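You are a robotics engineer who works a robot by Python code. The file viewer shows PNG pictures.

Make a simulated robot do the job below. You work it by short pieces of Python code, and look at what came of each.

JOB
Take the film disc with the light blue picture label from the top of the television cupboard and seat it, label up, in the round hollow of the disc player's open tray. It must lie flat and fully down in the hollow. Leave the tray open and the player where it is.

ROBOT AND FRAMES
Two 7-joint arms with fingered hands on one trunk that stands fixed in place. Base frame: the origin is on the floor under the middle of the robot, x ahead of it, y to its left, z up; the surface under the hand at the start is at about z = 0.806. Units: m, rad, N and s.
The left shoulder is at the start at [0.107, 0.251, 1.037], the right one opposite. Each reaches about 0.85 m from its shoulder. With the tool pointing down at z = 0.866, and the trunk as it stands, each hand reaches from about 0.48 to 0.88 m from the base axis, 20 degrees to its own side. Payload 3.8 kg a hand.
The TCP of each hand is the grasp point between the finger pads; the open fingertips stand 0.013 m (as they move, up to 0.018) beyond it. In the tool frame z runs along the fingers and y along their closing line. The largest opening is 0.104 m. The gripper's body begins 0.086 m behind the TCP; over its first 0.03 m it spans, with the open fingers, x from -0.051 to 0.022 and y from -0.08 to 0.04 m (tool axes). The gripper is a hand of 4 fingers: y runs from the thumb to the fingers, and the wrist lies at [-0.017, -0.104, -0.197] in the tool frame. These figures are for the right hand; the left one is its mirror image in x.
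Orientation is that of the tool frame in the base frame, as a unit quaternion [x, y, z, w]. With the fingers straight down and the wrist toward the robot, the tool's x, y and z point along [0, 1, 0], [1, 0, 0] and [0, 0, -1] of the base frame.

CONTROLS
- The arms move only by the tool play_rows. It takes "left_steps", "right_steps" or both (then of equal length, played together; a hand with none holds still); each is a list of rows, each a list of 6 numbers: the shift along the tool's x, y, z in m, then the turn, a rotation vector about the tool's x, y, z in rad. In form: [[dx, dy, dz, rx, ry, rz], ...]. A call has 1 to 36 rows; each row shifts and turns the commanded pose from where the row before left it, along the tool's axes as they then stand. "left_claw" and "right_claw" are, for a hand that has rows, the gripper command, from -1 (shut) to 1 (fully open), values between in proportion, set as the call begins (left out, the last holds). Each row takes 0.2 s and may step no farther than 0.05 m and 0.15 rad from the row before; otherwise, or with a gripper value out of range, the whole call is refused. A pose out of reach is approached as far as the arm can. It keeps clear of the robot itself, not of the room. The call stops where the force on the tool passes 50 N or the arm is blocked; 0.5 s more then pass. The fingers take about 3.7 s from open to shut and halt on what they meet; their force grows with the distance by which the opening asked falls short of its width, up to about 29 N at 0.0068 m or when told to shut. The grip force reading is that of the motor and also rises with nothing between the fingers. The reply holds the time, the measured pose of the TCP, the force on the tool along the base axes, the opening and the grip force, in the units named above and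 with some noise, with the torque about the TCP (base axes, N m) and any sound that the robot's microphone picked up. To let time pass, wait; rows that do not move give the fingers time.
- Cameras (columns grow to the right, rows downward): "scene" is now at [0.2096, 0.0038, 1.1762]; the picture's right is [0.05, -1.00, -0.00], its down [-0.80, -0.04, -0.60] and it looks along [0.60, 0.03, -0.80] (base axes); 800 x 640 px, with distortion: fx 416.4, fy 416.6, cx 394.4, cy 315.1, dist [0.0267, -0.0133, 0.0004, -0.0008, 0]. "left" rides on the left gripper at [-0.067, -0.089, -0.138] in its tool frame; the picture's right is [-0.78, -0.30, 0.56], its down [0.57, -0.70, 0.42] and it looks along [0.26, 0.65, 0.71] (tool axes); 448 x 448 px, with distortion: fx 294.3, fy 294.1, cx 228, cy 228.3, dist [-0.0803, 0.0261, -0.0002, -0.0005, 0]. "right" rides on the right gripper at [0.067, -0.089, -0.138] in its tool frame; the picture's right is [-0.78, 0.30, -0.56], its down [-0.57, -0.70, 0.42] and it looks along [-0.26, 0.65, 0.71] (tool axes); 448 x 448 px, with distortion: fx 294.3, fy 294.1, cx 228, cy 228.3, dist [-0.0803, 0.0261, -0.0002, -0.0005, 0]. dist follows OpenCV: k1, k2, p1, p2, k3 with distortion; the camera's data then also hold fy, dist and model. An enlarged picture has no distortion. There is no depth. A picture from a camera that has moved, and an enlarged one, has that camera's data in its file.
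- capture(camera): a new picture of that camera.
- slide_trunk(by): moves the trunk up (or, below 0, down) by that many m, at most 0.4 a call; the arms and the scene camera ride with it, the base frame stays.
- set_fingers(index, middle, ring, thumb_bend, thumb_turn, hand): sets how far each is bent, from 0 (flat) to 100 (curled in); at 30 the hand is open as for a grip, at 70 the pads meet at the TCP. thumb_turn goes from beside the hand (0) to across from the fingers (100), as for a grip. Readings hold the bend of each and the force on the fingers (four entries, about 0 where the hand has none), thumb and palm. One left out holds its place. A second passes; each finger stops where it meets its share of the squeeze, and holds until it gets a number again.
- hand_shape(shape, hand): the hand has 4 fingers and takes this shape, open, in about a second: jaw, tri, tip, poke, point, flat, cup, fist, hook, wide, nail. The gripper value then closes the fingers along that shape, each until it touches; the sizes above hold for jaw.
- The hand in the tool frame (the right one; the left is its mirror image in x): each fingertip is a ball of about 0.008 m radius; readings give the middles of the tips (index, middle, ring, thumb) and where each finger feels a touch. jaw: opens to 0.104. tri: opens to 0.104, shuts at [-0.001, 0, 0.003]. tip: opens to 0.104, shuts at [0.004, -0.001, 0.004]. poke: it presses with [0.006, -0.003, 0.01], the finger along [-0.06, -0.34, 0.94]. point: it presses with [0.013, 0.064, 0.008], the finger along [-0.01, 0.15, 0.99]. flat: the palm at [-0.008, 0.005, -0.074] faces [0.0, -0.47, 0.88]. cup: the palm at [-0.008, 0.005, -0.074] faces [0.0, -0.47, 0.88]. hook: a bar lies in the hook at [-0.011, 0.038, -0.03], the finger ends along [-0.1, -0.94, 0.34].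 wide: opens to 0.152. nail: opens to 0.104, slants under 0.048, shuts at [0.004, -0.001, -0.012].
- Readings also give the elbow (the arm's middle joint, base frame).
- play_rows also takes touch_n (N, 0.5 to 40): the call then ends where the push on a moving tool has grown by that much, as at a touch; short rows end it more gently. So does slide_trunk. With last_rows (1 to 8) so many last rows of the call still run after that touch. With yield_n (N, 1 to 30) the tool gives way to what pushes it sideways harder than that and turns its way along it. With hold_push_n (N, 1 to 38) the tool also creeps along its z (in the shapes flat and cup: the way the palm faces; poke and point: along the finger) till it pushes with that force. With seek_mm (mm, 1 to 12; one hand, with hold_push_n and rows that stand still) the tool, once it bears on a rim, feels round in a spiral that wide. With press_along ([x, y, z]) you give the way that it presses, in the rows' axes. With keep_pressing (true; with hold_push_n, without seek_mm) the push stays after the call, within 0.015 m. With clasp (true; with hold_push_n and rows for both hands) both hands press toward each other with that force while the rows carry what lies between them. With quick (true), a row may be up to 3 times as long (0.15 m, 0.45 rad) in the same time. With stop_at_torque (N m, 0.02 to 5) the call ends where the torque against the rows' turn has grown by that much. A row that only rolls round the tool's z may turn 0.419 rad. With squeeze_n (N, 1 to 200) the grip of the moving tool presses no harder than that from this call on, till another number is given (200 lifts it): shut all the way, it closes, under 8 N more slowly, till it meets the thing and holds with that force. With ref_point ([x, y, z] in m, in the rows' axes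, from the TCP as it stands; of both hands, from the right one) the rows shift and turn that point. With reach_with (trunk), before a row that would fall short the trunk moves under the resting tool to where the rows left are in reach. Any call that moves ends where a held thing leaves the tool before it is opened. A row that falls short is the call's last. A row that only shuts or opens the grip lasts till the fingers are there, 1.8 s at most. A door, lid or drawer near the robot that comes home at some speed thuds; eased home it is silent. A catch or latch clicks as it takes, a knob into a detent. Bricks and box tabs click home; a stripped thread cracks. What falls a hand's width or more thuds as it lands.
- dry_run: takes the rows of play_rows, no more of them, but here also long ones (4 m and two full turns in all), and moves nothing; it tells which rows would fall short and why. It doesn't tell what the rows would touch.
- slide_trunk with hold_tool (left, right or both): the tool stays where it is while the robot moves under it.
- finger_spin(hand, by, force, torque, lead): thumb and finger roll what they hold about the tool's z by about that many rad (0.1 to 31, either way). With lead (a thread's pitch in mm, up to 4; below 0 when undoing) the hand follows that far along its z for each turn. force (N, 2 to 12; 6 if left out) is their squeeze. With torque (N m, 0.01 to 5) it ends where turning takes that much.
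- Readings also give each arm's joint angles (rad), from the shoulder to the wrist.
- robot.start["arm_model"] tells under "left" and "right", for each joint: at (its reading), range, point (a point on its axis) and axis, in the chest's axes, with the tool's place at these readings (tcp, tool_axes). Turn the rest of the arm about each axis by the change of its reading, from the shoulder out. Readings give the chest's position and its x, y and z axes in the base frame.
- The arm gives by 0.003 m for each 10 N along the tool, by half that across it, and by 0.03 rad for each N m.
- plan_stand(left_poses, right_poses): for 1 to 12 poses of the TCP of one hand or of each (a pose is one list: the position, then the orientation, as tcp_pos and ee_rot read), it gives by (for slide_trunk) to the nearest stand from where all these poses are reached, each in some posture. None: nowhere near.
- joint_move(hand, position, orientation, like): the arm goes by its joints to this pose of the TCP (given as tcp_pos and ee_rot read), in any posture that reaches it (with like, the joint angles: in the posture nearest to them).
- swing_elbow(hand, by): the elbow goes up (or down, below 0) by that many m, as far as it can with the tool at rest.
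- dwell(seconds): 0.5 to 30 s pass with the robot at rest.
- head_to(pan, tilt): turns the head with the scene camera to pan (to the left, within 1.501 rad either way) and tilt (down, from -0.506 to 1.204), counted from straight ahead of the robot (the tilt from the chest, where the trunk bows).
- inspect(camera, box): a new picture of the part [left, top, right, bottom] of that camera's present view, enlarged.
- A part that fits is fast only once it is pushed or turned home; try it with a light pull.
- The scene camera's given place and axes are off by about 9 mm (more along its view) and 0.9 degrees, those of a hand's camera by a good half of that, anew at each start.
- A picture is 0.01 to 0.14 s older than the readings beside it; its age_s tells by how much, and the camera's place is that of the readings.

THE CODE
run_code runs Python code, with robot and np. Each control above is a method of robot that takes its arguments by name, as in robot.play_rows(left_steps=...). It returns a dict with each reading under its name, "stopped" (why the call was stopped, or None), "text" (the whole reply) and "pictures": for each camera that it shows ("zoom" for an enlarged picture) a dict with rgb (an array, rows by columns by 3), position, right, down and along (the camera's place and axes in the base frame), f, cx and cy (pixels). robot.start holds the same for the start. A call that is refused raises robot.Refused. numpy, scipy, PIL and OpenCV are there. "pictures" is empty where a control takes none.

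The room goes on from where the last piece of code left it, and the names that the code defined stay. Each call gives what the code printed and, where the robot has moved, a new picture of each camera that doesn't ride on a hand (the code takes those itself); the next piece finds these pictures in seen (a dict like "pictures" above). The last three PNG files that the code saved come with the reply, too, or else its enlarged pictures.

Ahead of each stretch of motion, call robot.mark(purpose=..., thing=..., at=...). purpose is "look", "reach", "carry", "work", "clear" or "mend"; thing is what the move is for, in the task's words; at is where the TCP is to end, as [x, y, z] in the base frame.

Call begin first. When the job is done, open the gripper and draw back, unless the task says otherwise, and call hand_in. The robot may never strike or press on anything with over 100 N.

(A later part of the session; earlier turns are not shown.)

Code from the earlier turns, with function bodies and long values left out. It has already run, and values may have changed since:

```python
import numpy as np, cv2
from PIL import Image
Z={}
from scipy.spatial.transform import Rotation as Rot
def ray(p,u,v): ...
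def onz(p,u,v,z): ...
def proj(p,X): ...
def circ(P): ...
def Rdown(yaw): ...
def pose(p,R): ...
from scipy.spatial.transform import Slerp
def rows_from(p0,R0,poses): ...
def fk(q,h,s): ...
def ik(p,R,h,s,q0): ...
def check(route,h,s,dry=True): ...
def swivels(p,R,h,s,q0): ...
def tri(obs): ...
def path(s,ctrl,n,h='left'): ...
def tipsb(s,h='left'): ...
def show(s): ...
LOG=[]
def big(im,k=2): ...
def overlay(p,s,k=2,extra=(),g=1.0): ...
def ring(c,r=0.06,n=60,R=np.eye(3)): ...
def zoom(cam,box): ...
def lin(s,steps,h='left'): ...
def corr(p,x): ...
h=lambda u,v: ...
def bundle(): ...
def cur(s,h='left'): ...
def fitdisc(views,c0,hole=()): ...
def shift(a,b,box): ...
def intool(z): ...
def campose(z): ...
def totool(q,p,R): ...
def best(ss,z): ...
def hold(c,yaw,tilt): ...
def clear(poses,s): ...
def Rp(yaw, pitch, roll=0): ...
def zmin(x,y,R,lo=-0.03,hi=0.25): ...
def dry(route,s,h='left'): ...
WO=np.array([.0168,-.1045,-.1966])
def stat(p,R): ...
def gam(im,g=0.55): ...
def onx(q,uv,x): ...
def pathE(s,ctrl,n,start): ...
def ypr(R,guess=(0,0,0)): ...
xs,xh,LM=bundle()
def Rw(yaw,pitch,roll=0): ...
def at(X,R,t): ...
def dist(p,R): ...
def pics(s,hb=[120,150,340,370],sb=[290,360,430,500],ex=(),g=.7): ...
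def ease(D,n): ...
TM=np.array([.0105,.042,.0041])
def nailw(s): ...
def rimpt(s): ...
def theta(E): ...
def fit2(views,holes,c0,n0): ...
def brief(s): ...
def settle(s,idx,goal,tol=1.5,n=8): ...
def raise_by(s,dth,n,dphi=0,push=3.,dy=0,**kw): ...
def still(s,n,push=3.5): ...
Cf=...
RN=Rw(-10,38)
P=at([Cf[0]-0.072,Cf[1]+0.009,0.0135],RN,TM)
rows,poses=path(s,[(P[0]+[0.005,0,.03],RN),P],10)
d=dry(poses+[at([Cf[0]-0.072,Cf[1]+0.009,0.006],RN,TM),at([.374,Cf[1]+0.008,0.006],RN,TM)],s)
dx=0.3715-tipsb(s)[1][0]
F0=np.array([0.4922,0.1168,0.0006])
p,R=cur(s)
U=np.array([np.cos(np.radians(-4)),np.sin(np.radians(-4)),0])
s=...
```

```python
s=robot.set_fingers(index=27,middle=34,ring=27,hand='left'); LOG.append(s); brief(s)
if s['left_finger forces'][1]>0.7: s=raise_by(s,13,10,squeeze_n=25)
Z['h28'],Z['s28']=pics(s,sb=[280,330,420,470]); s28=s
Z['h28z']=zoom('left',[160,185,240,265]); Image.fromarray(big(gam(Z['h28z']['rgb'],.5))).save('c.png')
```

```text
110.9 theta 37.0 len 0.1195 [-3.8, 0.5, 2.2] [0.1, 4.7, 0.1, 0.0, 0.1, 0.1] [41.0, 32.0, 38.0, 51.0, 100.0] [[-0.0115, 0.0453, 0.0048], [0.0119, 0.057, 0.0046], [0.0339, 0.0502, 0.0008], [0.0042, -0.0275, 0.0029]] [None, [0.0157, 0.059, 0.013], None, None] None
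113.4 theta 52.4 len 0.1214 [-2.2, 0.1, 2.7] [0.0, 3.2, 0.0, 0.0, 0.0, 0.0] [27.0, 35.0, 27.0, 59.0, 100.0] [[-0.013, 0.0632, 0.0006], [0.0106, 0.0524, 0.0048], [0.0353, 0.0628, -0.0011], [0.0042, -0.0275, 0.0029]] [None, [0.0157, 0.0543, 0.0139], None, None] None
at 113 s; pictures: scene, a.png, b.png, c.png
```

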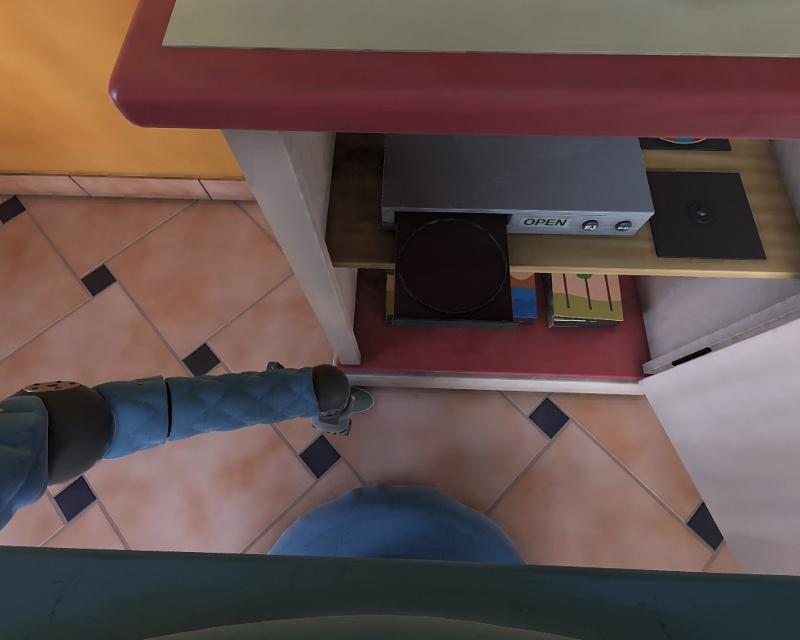

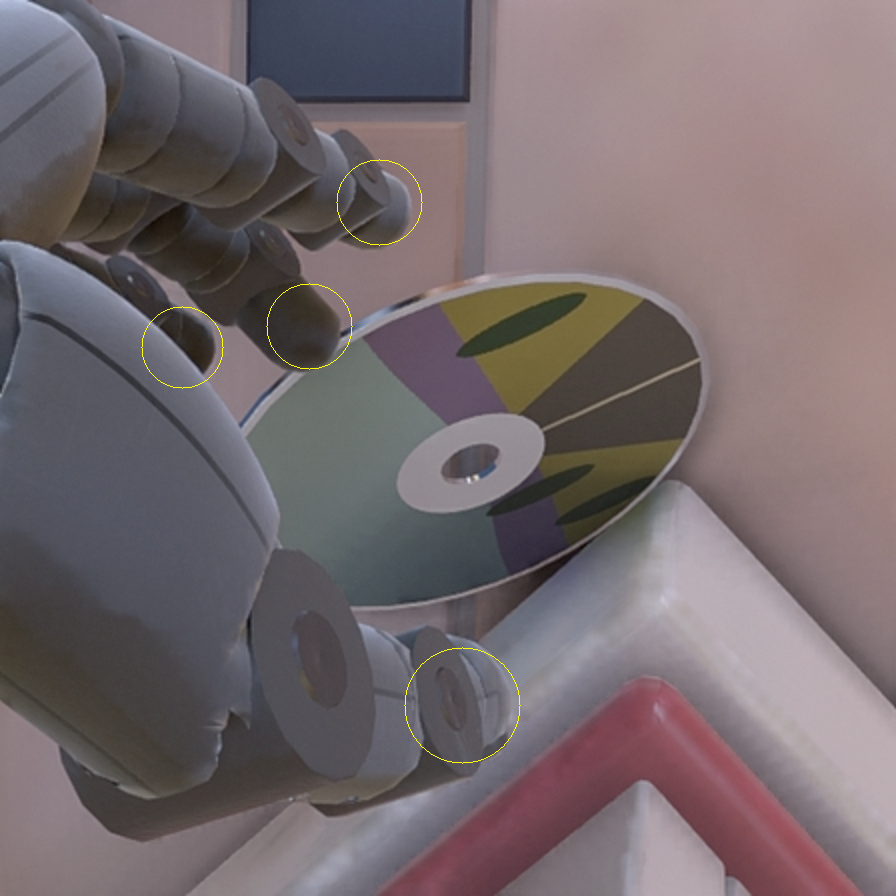

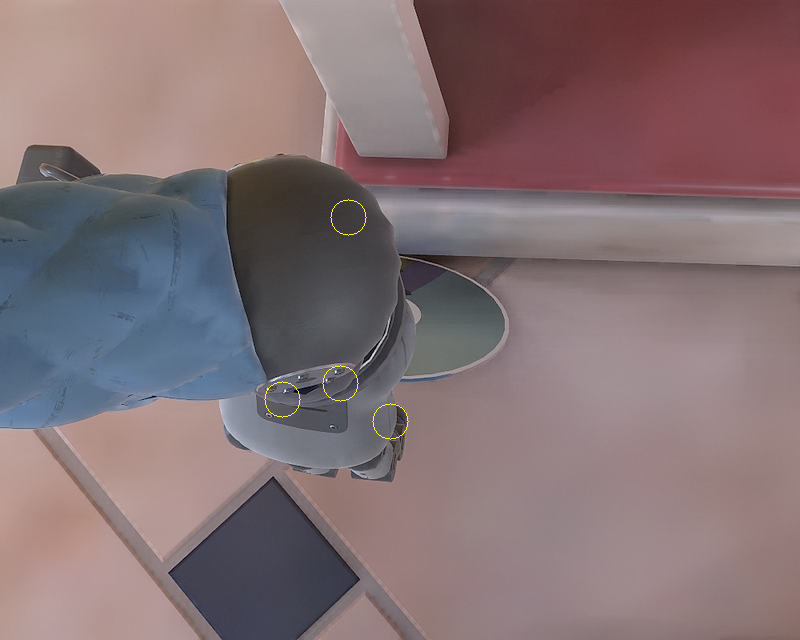

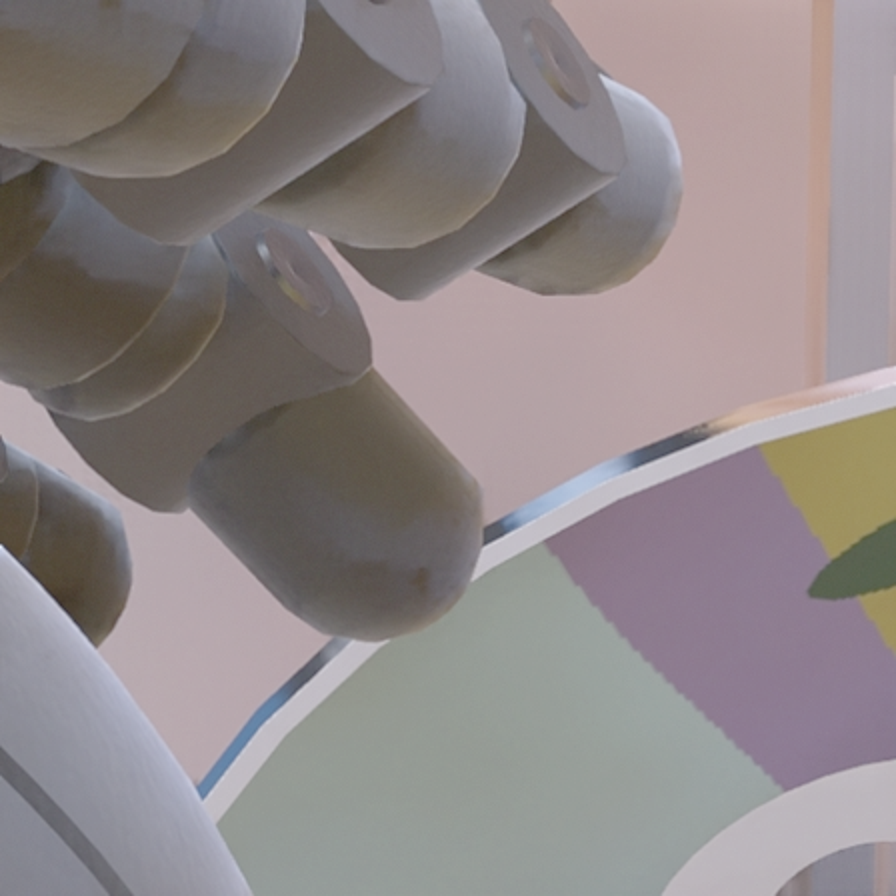

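```python
p,R=cur(s); E=rimpt(s); t=R.T@(E-p)
for dth,dph in ((12,24),(16,40),(18,50),(22,56)):
    P=at(F0+Rot.from_euler('y',dth,degrees=True).apply(E-F0),R@Rot.from_euler('x',dph,degrees=True).as_matrix(),t)
    print(dth,dph,dry([P,(P[0]+[.008,0,-.025],P[1])],s)[:110],'thumb',P[0]+P[1]@np.array(s['left_fingertips'][3]))
s=raise_by(s,12,11,dphi=22,push=2.5)
Z['h29'],Z['s29']=pics(s,sb=[280,330,420,470]); s29=s
Z['h29z']=zoom('left',[160,185,240,265]); Image.fromarray(big(gam(Z['h29z']['rgb'],.5))).save('c.png')
```

```text
12 24 every row is in reach thumb [0.4701 0.125  0.1871]
16 40 every row is in reach thumb [0.4556 0.128  0.1957]
18 50 every row is in reach thumb [0.4454 0.13   0.1973]
22 56 left hand would fall short: row 2 (row 2: the arm would meet the robot's body; short by 0.019 m and 0.0 rad; n thumb [0.445  0.1313 0.1986]
116.1 theta 66.8 len 0.1195 [-1.3, 0.3, 2.9] [0.0, 3.7, 0.1, 0.0, 0.0, 0.1] [27.0, 39.0, 27.0, 55.0, 100.0] [[-0.013, 0.0632, 0.0006], [0.0111, 0.0478, 0.005], [0.0353, 0.0628, -0.0011], [0.0042, -0.0275, 0.0029]] [None, [0.0163, 0.0483, 0.0144], None, None] None
at 116 s; pictures: scene, a.png, b.png, c.png
```

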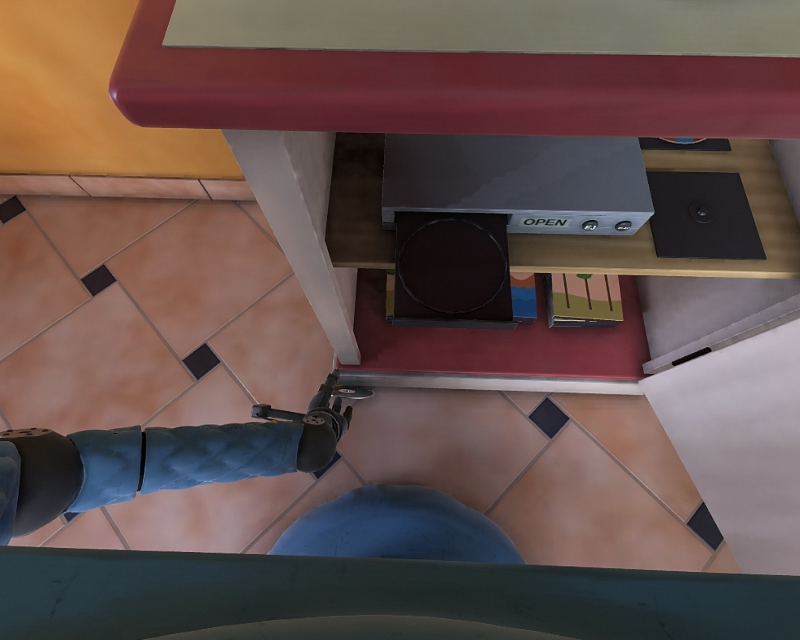

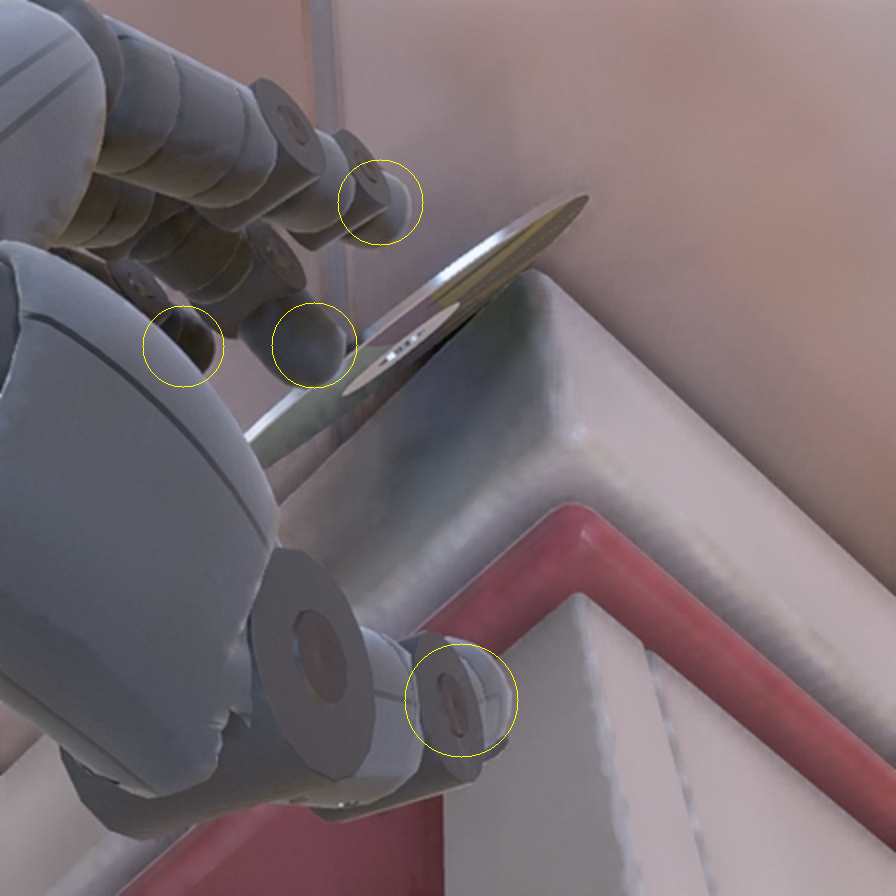

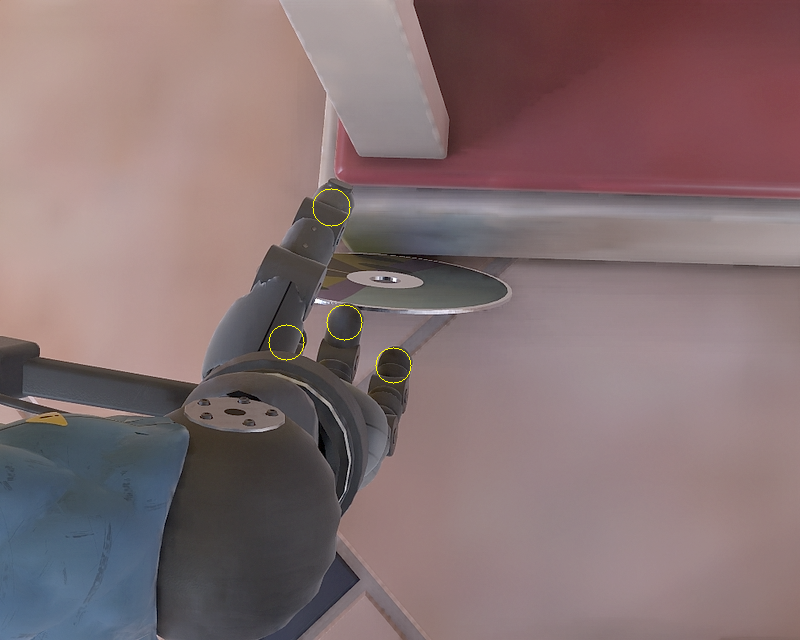

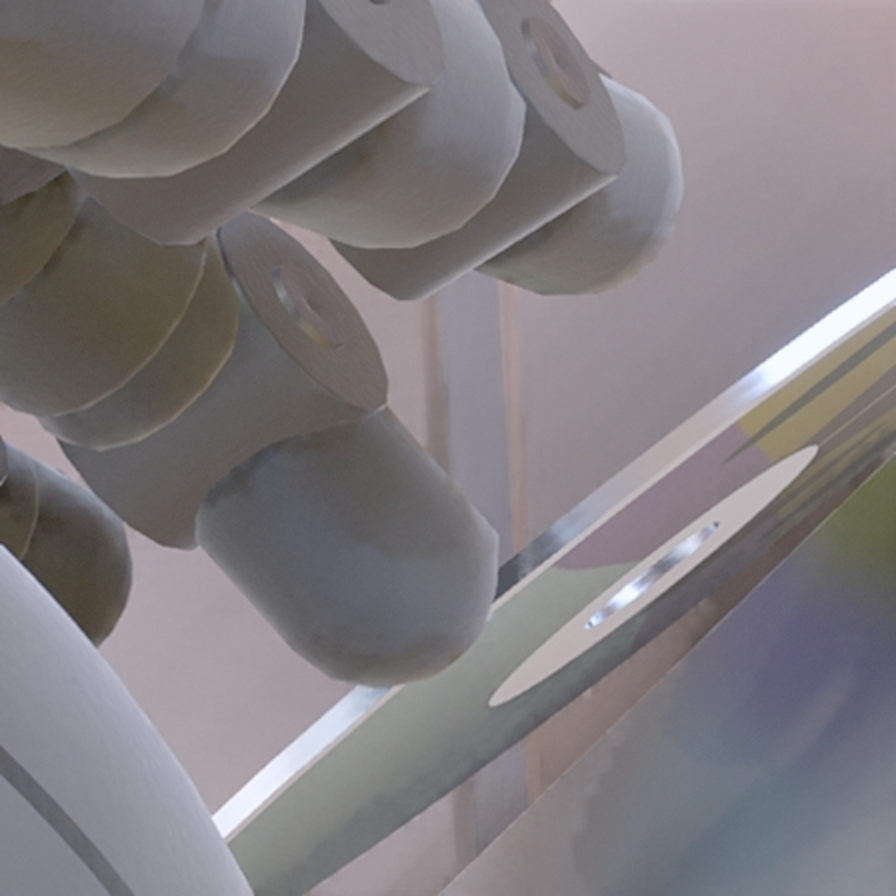

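```python
s=raise_by(s,1,11,dphi=20,push=2.5)
print(tipsb(s))
Z['h30'],Z['s30']=pics(s,sb=[280,330,420,470]); s30=s
Z['h30z']=zoom('left',[160,185,240,265]); Image.fromarray(big(gam(Z['h30z']['rgb'],.5))).save('c.png')
```

```text
118.8 theta 68.1 len 0.1188 [-1.7, -0.4, 3.2] [0.0, 3.4, 0.0, 0.1, 0.0, 0.1] [27.0, 40.0, 27.0, 54.0, 100.0] [[-0.013, 0.0632, 0.0006], [0.0109, 0.0473, 0.0053], [0.0353, 0.0628, -0.0011], [0.0042, -0.0275, 0.0029]] [None, [0.0161, 0.0486, 0.0145], None, None] None
[[0.4364 0.1514 0.1001]
 [0.4402 0.1262 0.1141]
 [0.4279 0.1039 0.099 ]
 [0.4509 0.1286 0.1884]]
at 119 s; pictures: scene, a.png, b.png, c.png
```

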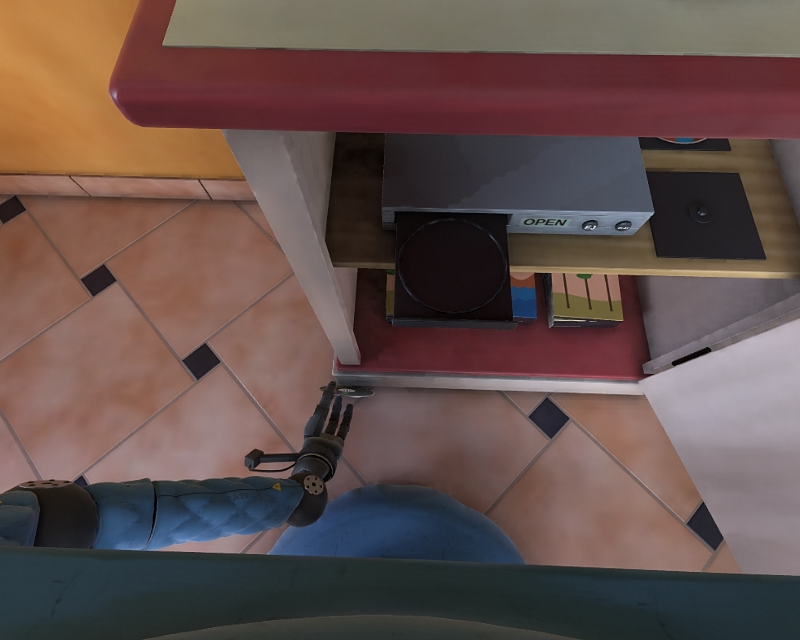

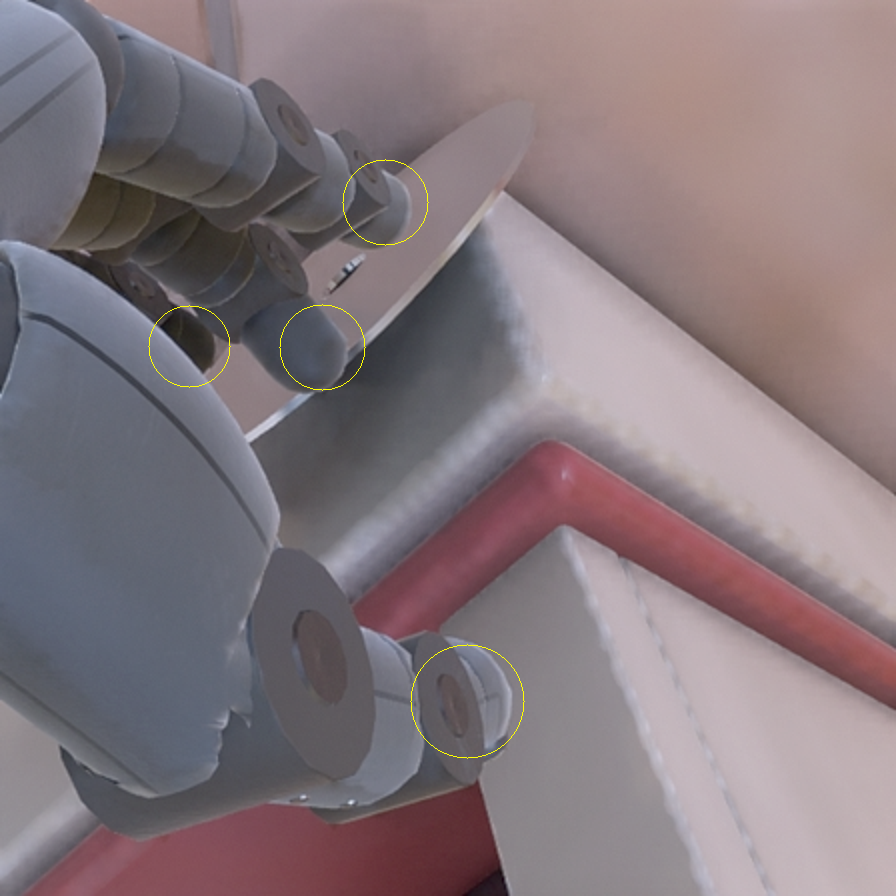

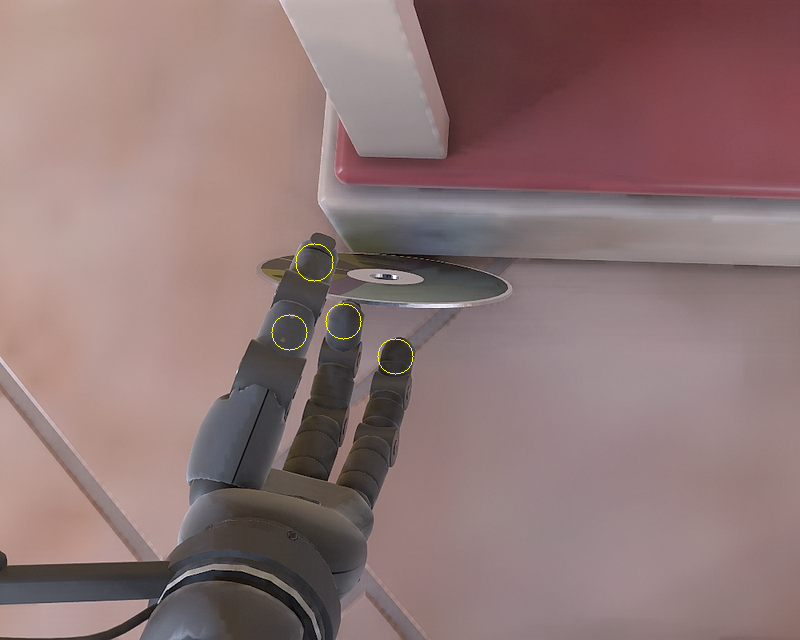

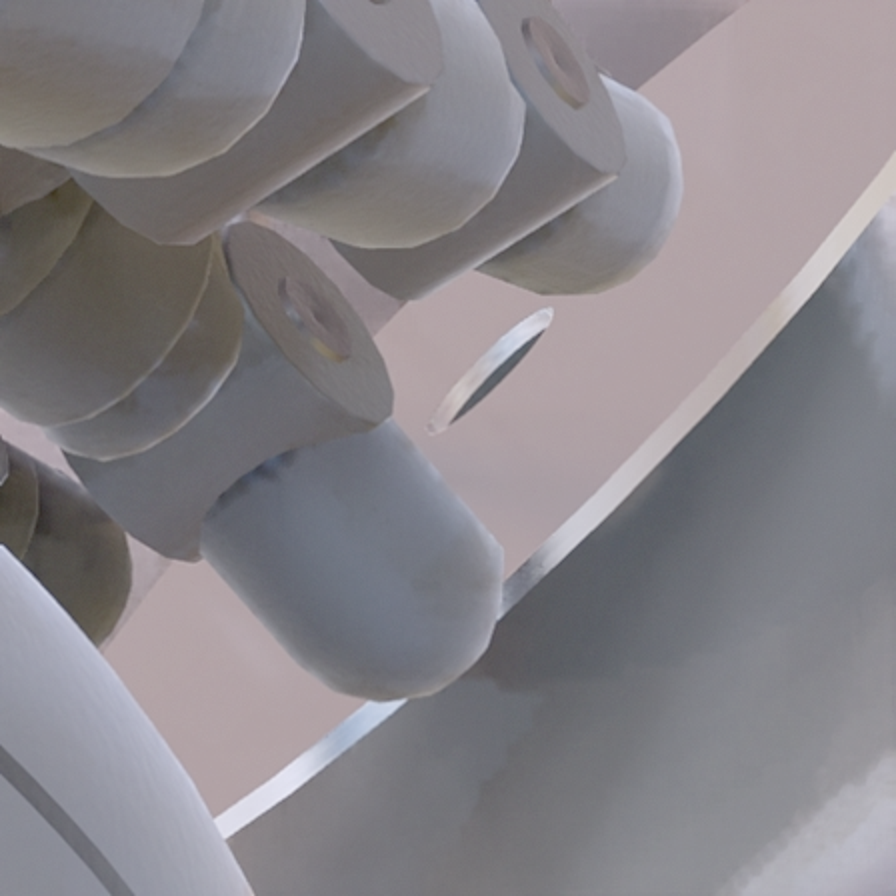

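```python
p,R=best(s,Z['h30']); qh=intool(Z['h30']); qs=totool(corr(Z['s30'],xs),p,R)
vh=(qh,[h(*a) for a in [(400,176),(450,135),(500,103),(520,100),(534,115),(525,160),(490,220),(430,290),(370,348),(300,405),(252,441)]],.0598)
vs=(qs,[(257,269),(275,257),(350,253),(420,258),(480,271),(512,290),(490,302),(430,306),(380,304),(275,283)],.0598)
th=np.radians(68); c,n,res=fit2([vh,vs],[(qh,h(346,275)),(qs,(386,276))],R.T@(F0+.06*np.array([-np.cos(th),0,np.sin(th)])-p),R.T@np.array([np.sin(th),0,np.cos(th)]))
p,R=cur(s); Cw,Nw=p+R@c,R@n; print(Cw,Nw,np.abs(res).max())
Uw=np.array([0,0,1.])-Nw*Nw[2]; Uw/=np.linalg.norm(Uw); Lw=np.cross(Uw,Nw); print(Uw,Lw)
def rel(X,C):
    d=X-C; return np.round([d@Lw,d@Uw,d@Nw,np.hypot(d@Lw,d@Uw)],4)
FT=np.array(s['left_fingertips']); NR=np.array([.0161,.0486,.0145]); NL=NR-[.0104,0,0]
def report(P,C):
    for nm,t in (('index',FT[0]),('middle',FT[1]),('ring',FT[2]),('nailR',NR),('nailL',NL)): print('  ',nm,'left,up,front,radius',rel(P[0]+P[1]@t,C))
report((p,R),Cw)
def rollpose(k,a=28,hr=14,yw=-6):
    C=Cw-Lw*0.06*np.radians(a*k)
    RR=(Rot.from_rotvec(Uw*np.radians(yw*k))*Rot.from_rotvec(-Nw*np.radians(hr*k))).as_matrix()@R
    E=C+Rot.from_rotvec(Nw*np.radians(a*k)).apply(p+R@NR-Cw); P=at(E,RR,NR)
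    r0=rel(p+R@NR,Cw)[3]; X=P[0]+RR@NL; lift=max(0,r0-rel(X,C)[3]); v=(X-C)-Nw*((X-C)@Nw)
    return (P[0]+lift*v/np.linalg.norm(v),RR),C
for k in (.5,1):
    P,C=rollpose(k); print(k,P[0],'wrist',P[0]+P[1]@WO); report(P,C)
print(dry([rollpose(k)[0] for k in (.25,.5,.75,1)],s))
```

```text
[0.4713 0.118  0.0551] [ 0.9346 -0.0743  0.3478] 1.2888169053874459
[-0.3467  0.0275  0.9376] [0.0792 0.9969 0.    ]
   index left,up,front,radius [ 0.0306  0.0553 -0.0194  0.0632]
   middle left,up,front,radius [ 0.0057  0.0664 -0.0092  0.0666]
   ring left,up,front,radius [-0.0175  0.0558 -0.0242  0.0585]
   nailR left,up,front,radius [ 0.0001  0.0606 -0.0022  0.0606]
   nailL left,up,front,radius [ 0.0104  0.0607 -0.0015  0.0616]
0.5 [0.4437 0.1105 0.1613] wrist [0.2693 0.1431 0.2969]
   index left,up,front,radius [ 0.0157  0.0526 -0.0178  0.0549]
   middle left,up,front,radius [-0.0081  0.0666 -0.0088  0.0671]
   ring left,up,front,radius [-0.0316  0.059  -0.0251  0.0669]
   nailR left,up,front,radius [-0.0148  0.0616 -0.0022  0.0633]
   nailL left,up,front,radius [-0.0045  0.0604 -0.0009  0.0606]
1 [0.4449 0.0848 0.1572] wrist [0.2771 0.1459 0.2913]
   index left,up,front,radius [-0.0005  0.0469 -0.0163  0.0469]
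   middle left,up,front,radius [-0.0229  0.0637 -0.0084  0.0677]
   ring left,up,front,radius [-0.0463  0.0591 -0.026   0.0751]
   nailR left,up,front,radius [-0.0305  0.0594 -0.0022  0.0668]
   nailL left,up,front,radius [-0.0205  0.0571 -0.0004  0.0606]
every row is in reach
at 119 s; pictures: scene
```

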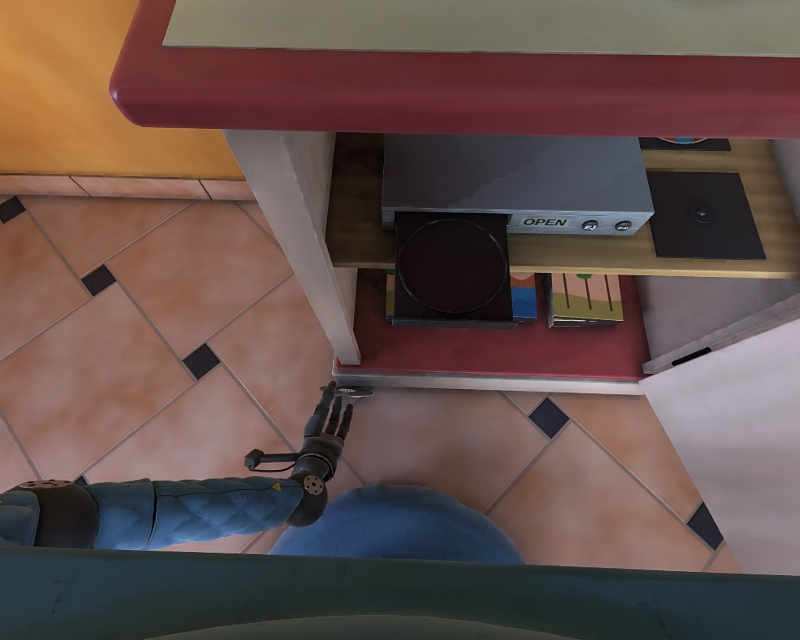

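```python
robot.mark(purpose='mend',thing='fallen film disc: get the fingers behind it',at=list(map(float,rollpose(1,yw=-12)[0][0])))
def rollseg(s,k0,k1,n):
    u=np.arange(1,n+1)/n; u=0.4*u+0.6*(3*u**2-2*u**3)
    poses=[rollpose(k0+(k1-k0)*x,yw=-12)[0] for x in u]
    P,C=rollpose((k0+k1)/2,yw=-12); U=(C-0.06*Uw)-(P[0]+P[1]@NL); U/=np.linalg.norm(U)
    rows=rows_from(*rollpose(k0,yw=-12)[0],poses); d=robot.dry_run(left_steps=rows); assert 'every' in d['text'],d['text']
    s=robot.play_rows(left_steps=rows,hold_push_n=2.5,press_along=list(map(float,P[1].T@U))); LOG.append(s); brief(s); return s
s=rollseg(s,0,.5,11)
Z['h31'],Z['s31']=pics(s,sb=[290,330,430,470]); s31=s
Z['h31z']=zoom('left',[160,185,240,265]); Image.fromarray(big(gam(Z['h31z']['rgb'],.5))).save('c.png')
```

```text
121.3 theta 66.0 len 0.1205 [-0.7, -0.7, 0.7] [0.0, 0.1, 0.1, 0.0, 0.0, 0.0] [27.0, 36.0, 27.0, 55.0, 100.0] [[-0.013, 0.0632, 0.0006], [0.0111, 0.0504, 0.0049], [0.0353, 0.0628, -0.0011], [0.0042, -0.0275, 0.0029]] None None
at 121 s; pictures: scene, a.png, b.png, c.png
```

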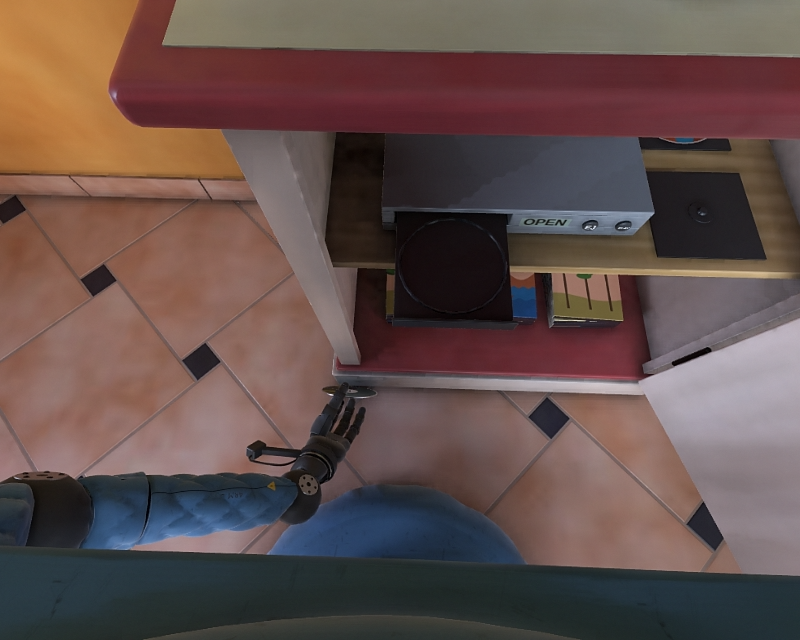

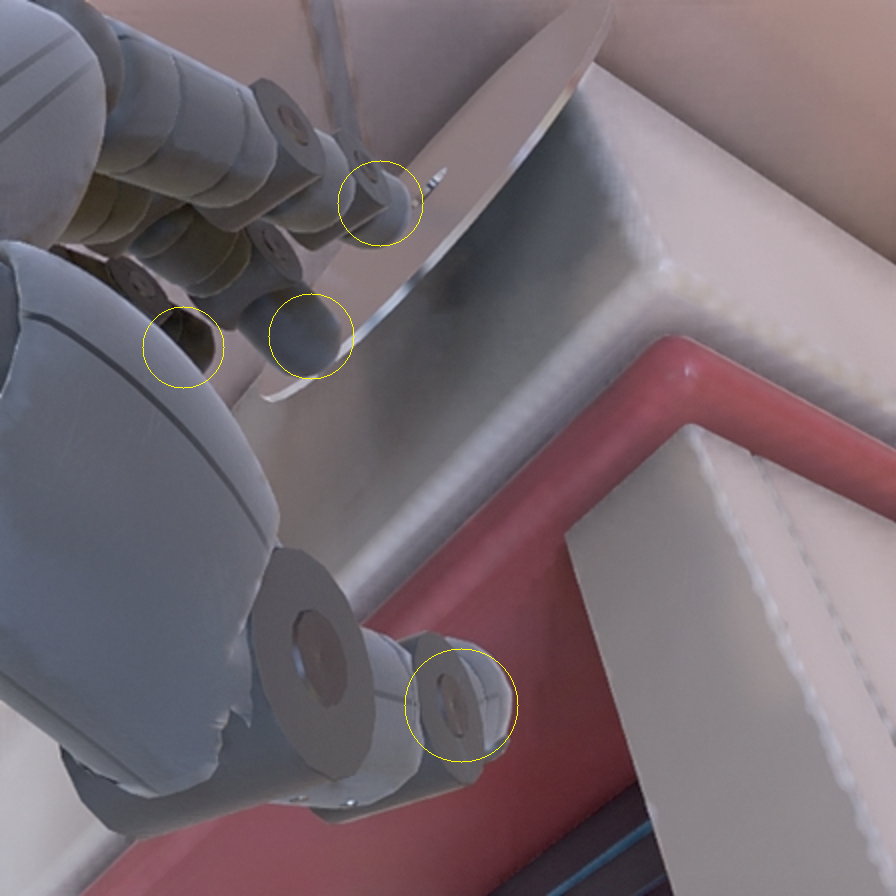

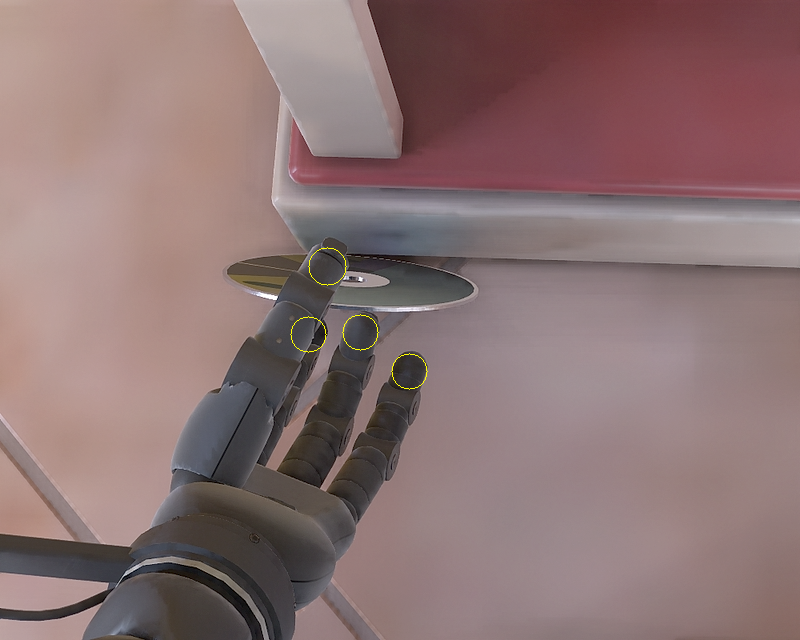

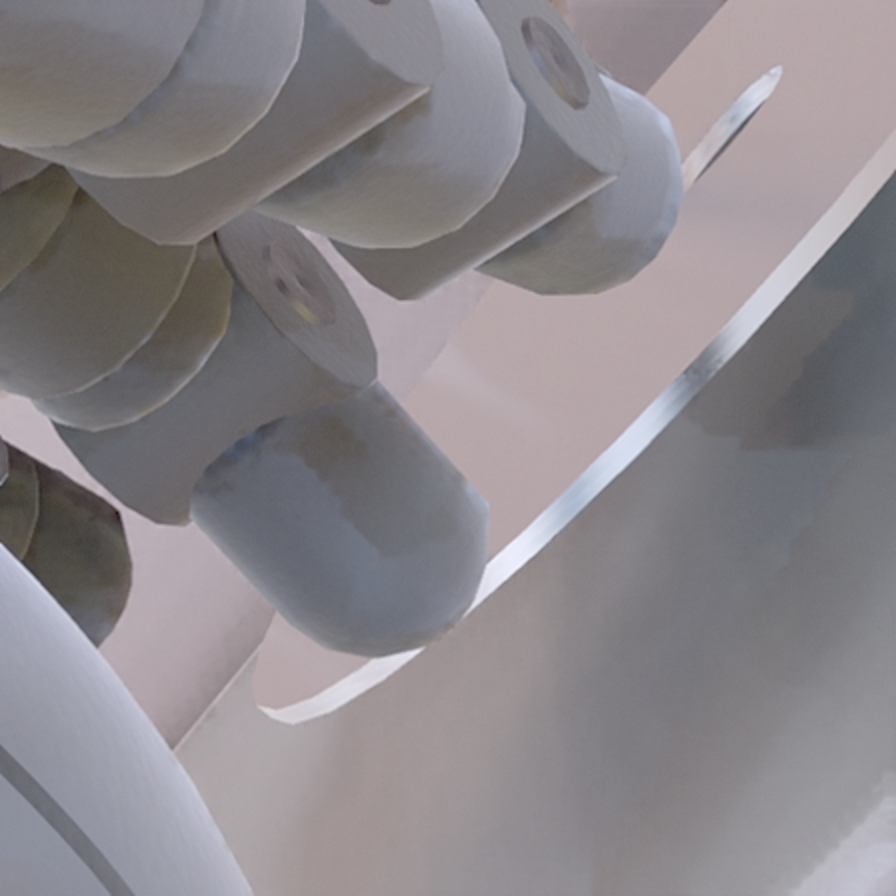

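```python
a=zoom('left',[120,150,340,370]); print(shift(Z['h31'],a,(215,30,290,150)))
p,R=best(s,Z['h31']); qh=intool(Z['h31']); qs=totool(corr(Z['s31'],xs),p,R)
vh=(qh,[h(*a) for a in [(420,158),(470,95),(530,32),(610,20),(585,75),(540,135),(480,205),(400,298),(355,340),(300,388),(262,398),(325,275)]],.0598)
vs=(qs,[(222,272),(245,259),(300,254),(390,258),(450,273),(479,292),(455,306),(400,310),(345,307),(245,288)],.0598)
c,n,res=fit2([vh,vs],[(qh,h(428,188)),(qs,(351,278))],R.T@(Cw+[0,-.006,0]-p),R.T@Nw)
p,R=cur(s); Cw,Nw=p+R@c,R@n; print(Cw,Nw,np.abs(res).max())
Uw=np.array([0,0,1.])-Nw*Nw[2]; Uw/=np.linalg.norm(Uw); Lw=np.cross(Uw,Nw)
FT=np.array(s['left_fingertips']); NR=FT[1]+[.0052,.002,.009]; NL=NR-[.0104,0,0]
report((p,R),Cw); print(tipsb(s))
Image.fromarray(gam(zoom('scene',[320,370,385,422])['rgb'],.6)).save('a.png')
```

```text
(1.0, array([-0.0066,  0.0028], dtype=float32))
[0.4692 0.1116 0.0549] [ 0.9308 -0.0672  0.3593] 2.10278774746656
   index left,up,front,radius [ 0.0089  0.0534 -0.0149  0.0542]
   middle left,up,front,radius [-0.0155  0.0649 -0.0089  0.0667]
   ring left,up,front,radius [-0.038   0.0599 -0.0247  0.0709]
   nailR left,up,front,radius [-0.0225  0.0592 -0.0034  0.0633]
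   nailL left,up,front,radius [-0.0123  0.058  -0.0015  0.0593]
[[0.4369 0.1229 0.0995]
 [0.4365 0.0984 0.1123]
 [0.422  0.077  0.102 ]
 [0.4501 0.1048 0.189 ]]
at 121 s; pictures: a.png
```

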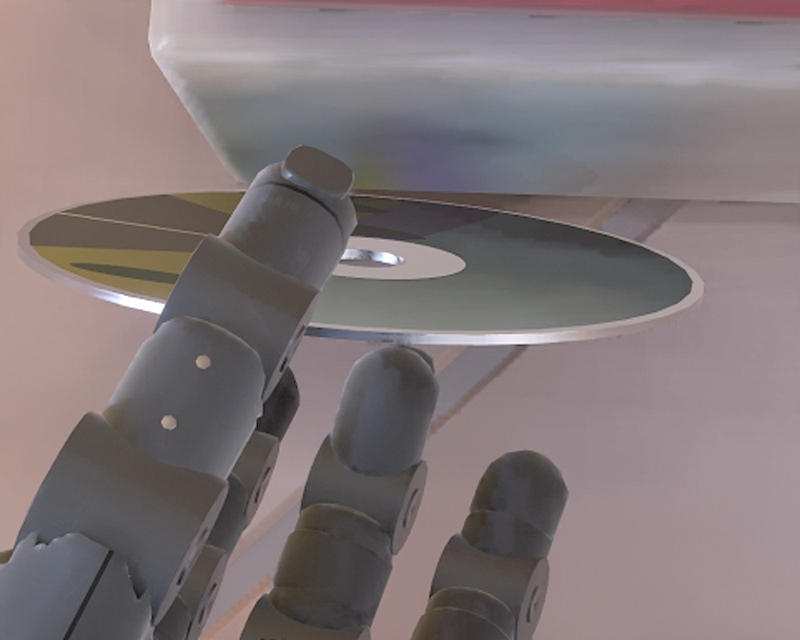

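```python
p,R=cur(s); Ft=Cw-0.06*Uw; U=Ft-(p+R@NL); U/=np.linalg.norm(U); print(Ft,U)
rows=lin(s,ease(0.028*U+[0.0005,0,0],9))
d=robot.dry_run(left_steps=rows); print(d['text']); assert 'every' in d['text']
s=robot.play_rows(left_steps=rows,touch_n=4); LOG.append(s); brief(s); print(tipsb(s))
Z['h32'],Z['s32']=pics(s,sb=[290,330,430,470]); s32=s
```

```text
[ 0.4907  0.1101 -0.0011] [ 0.3757  0.0771 -0.9235]
every row is in reach
left fingertips at the last pose, as now bent (base frame): [[0.449, 0.124, 0.073], [0.448, 0.1, 0.085], [0.434, 0.078, 0.075], [0.461, 0.106, 0.163]]
123.6 theta 65.5 len 0.0925 [0.1, -0.1, -0.4] [0.0, 0.0, 0.1, 0.1, 0.0, 0.0] [27.0, 36.0, 27.0, 57.0, 100.0] [[-0.013, 0.0632, 0.0006], [0.0111, 0.0504, 0.0049], [0.0353, 0.0628, -0.0011], [0.0042, -0.0275, 0.0029]] None None
[[0.4479 0.1245 0.0734]
 [0.4474 0.1    0.0861]
 [0.4328 0.0787 0.0758]
 [0.4609 0.1062 0.1629]]
at 124 s; pictures: scene, a.png, b.png
```

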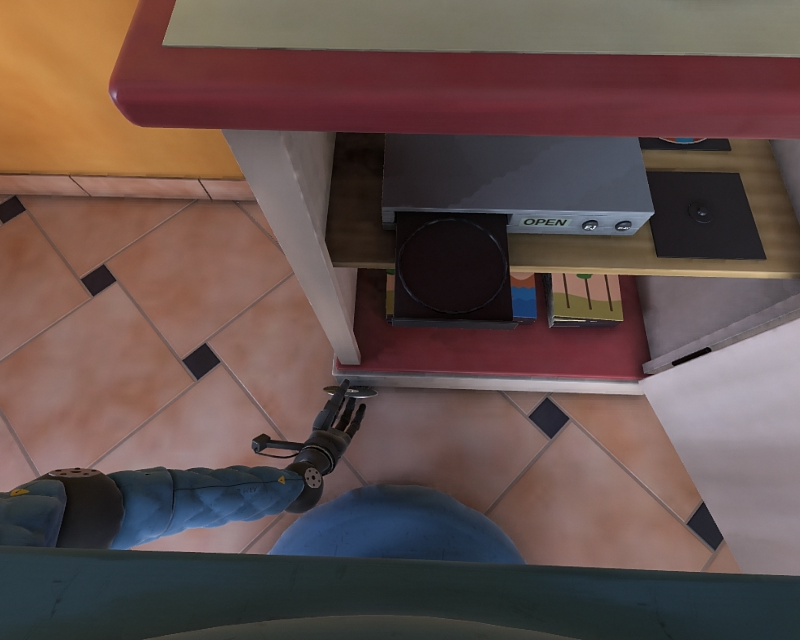

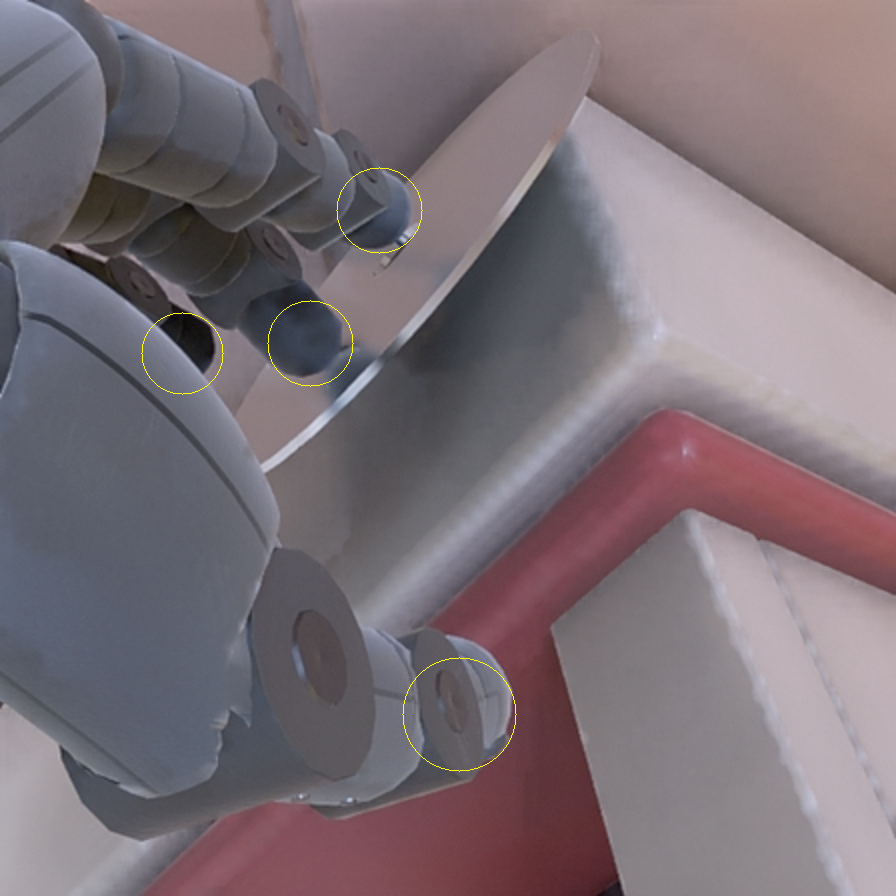

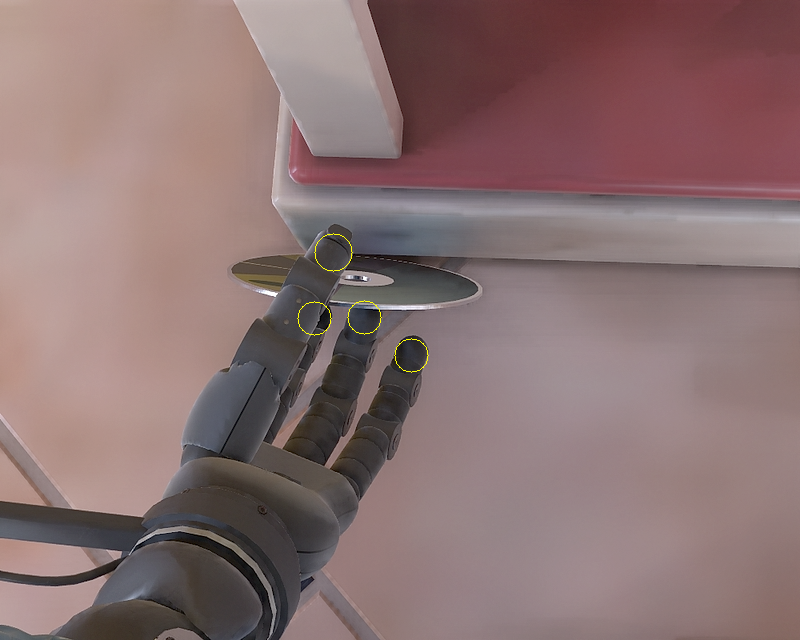

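```python
F0=np.array([0.4918,0.1095,0.0003])
def lean(thd,L,y):
    t=np.radians(thd); return np.array([F0[0]-L*np.cos(t)-.0088*np.sin(t),y,F0[2]+L*np.sin(t)-.0088*np.cos(t)])
def leanmove(s,thd,L,y,R1,n,tip1=None,**kw):
    p,R=cur(s); t0=np.array(s['left_fingertips'][1]); t1=t0 if tip1 is None else np.array(tip1); X=p+R@t0
    d=np.hypot(F0[0]-X[0],X[2]-F0[2]); L0=np.sqrt(d*d-.0088**2); th0=theta(X)+np.degrees(np.arcsin(.0088/d))
    u=np.arange(1,n+1)/n; u=0.4*u+0.6*(3*u**2-2*u**3); sl=Slerp([0,1],Rot.from_matrix([R,R1]))
    poses=[at(lean(th0+(thd-th0)*k,L0+(L-L0)*k,X[1]+(y-X[1])*k),sl(min(k,1)).as_matrix(),t0+(t1-t0)*k) for k in u]
    rows=rows_from(p,R,poses); dr=robot.dry_run(left_steps=rows); assert 'every' in dr['text'],dr['text']
    print('from',round(th0,1),round(L0,4))
    s=robot.play_rows(left_steps=rows,**kw); LOG.append(s); brief(s); print(s['left_shape'],s['left_finger_gap'],tipsb(s)); return s
robot.mark(purpose='mend',thing='fallen film disc: pinch it flat between thumb and fingers',at=[0.432,0.11,0.073])
s=leanmove(s,54,0.095,0.1,Rw(-4,50),14)
Z['h33'],Z['s33']=pics(s,sb=[290,330,430,470]); s33=s
```

```text
from 67.9 0.0963
126.7 theta 48.3 len 0.0872 [0.6, -0.2, 0.5] [0.0, 0.1, 0.0, 0.1, 0.0, 0.1] [27.0, 36.0, 27.0, 57.0, 100.0] [[-0.013, 0.0632, 0.0006], [0.0111, 0.0504, 0.0049], [0.0353, 0.0628, -0.0011], [0.0042, -0.0275, 0.0029]] None None
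fingers 0.0775 [[0.4195 0.1226 0.0644]
 [0.4293 0.0978 0.0716]
 [0.4152 0.0745 0.0661]
 [0.4779 0.1019 0.1329]]
at 127 s; pictures: scene, a.png, b.png
```

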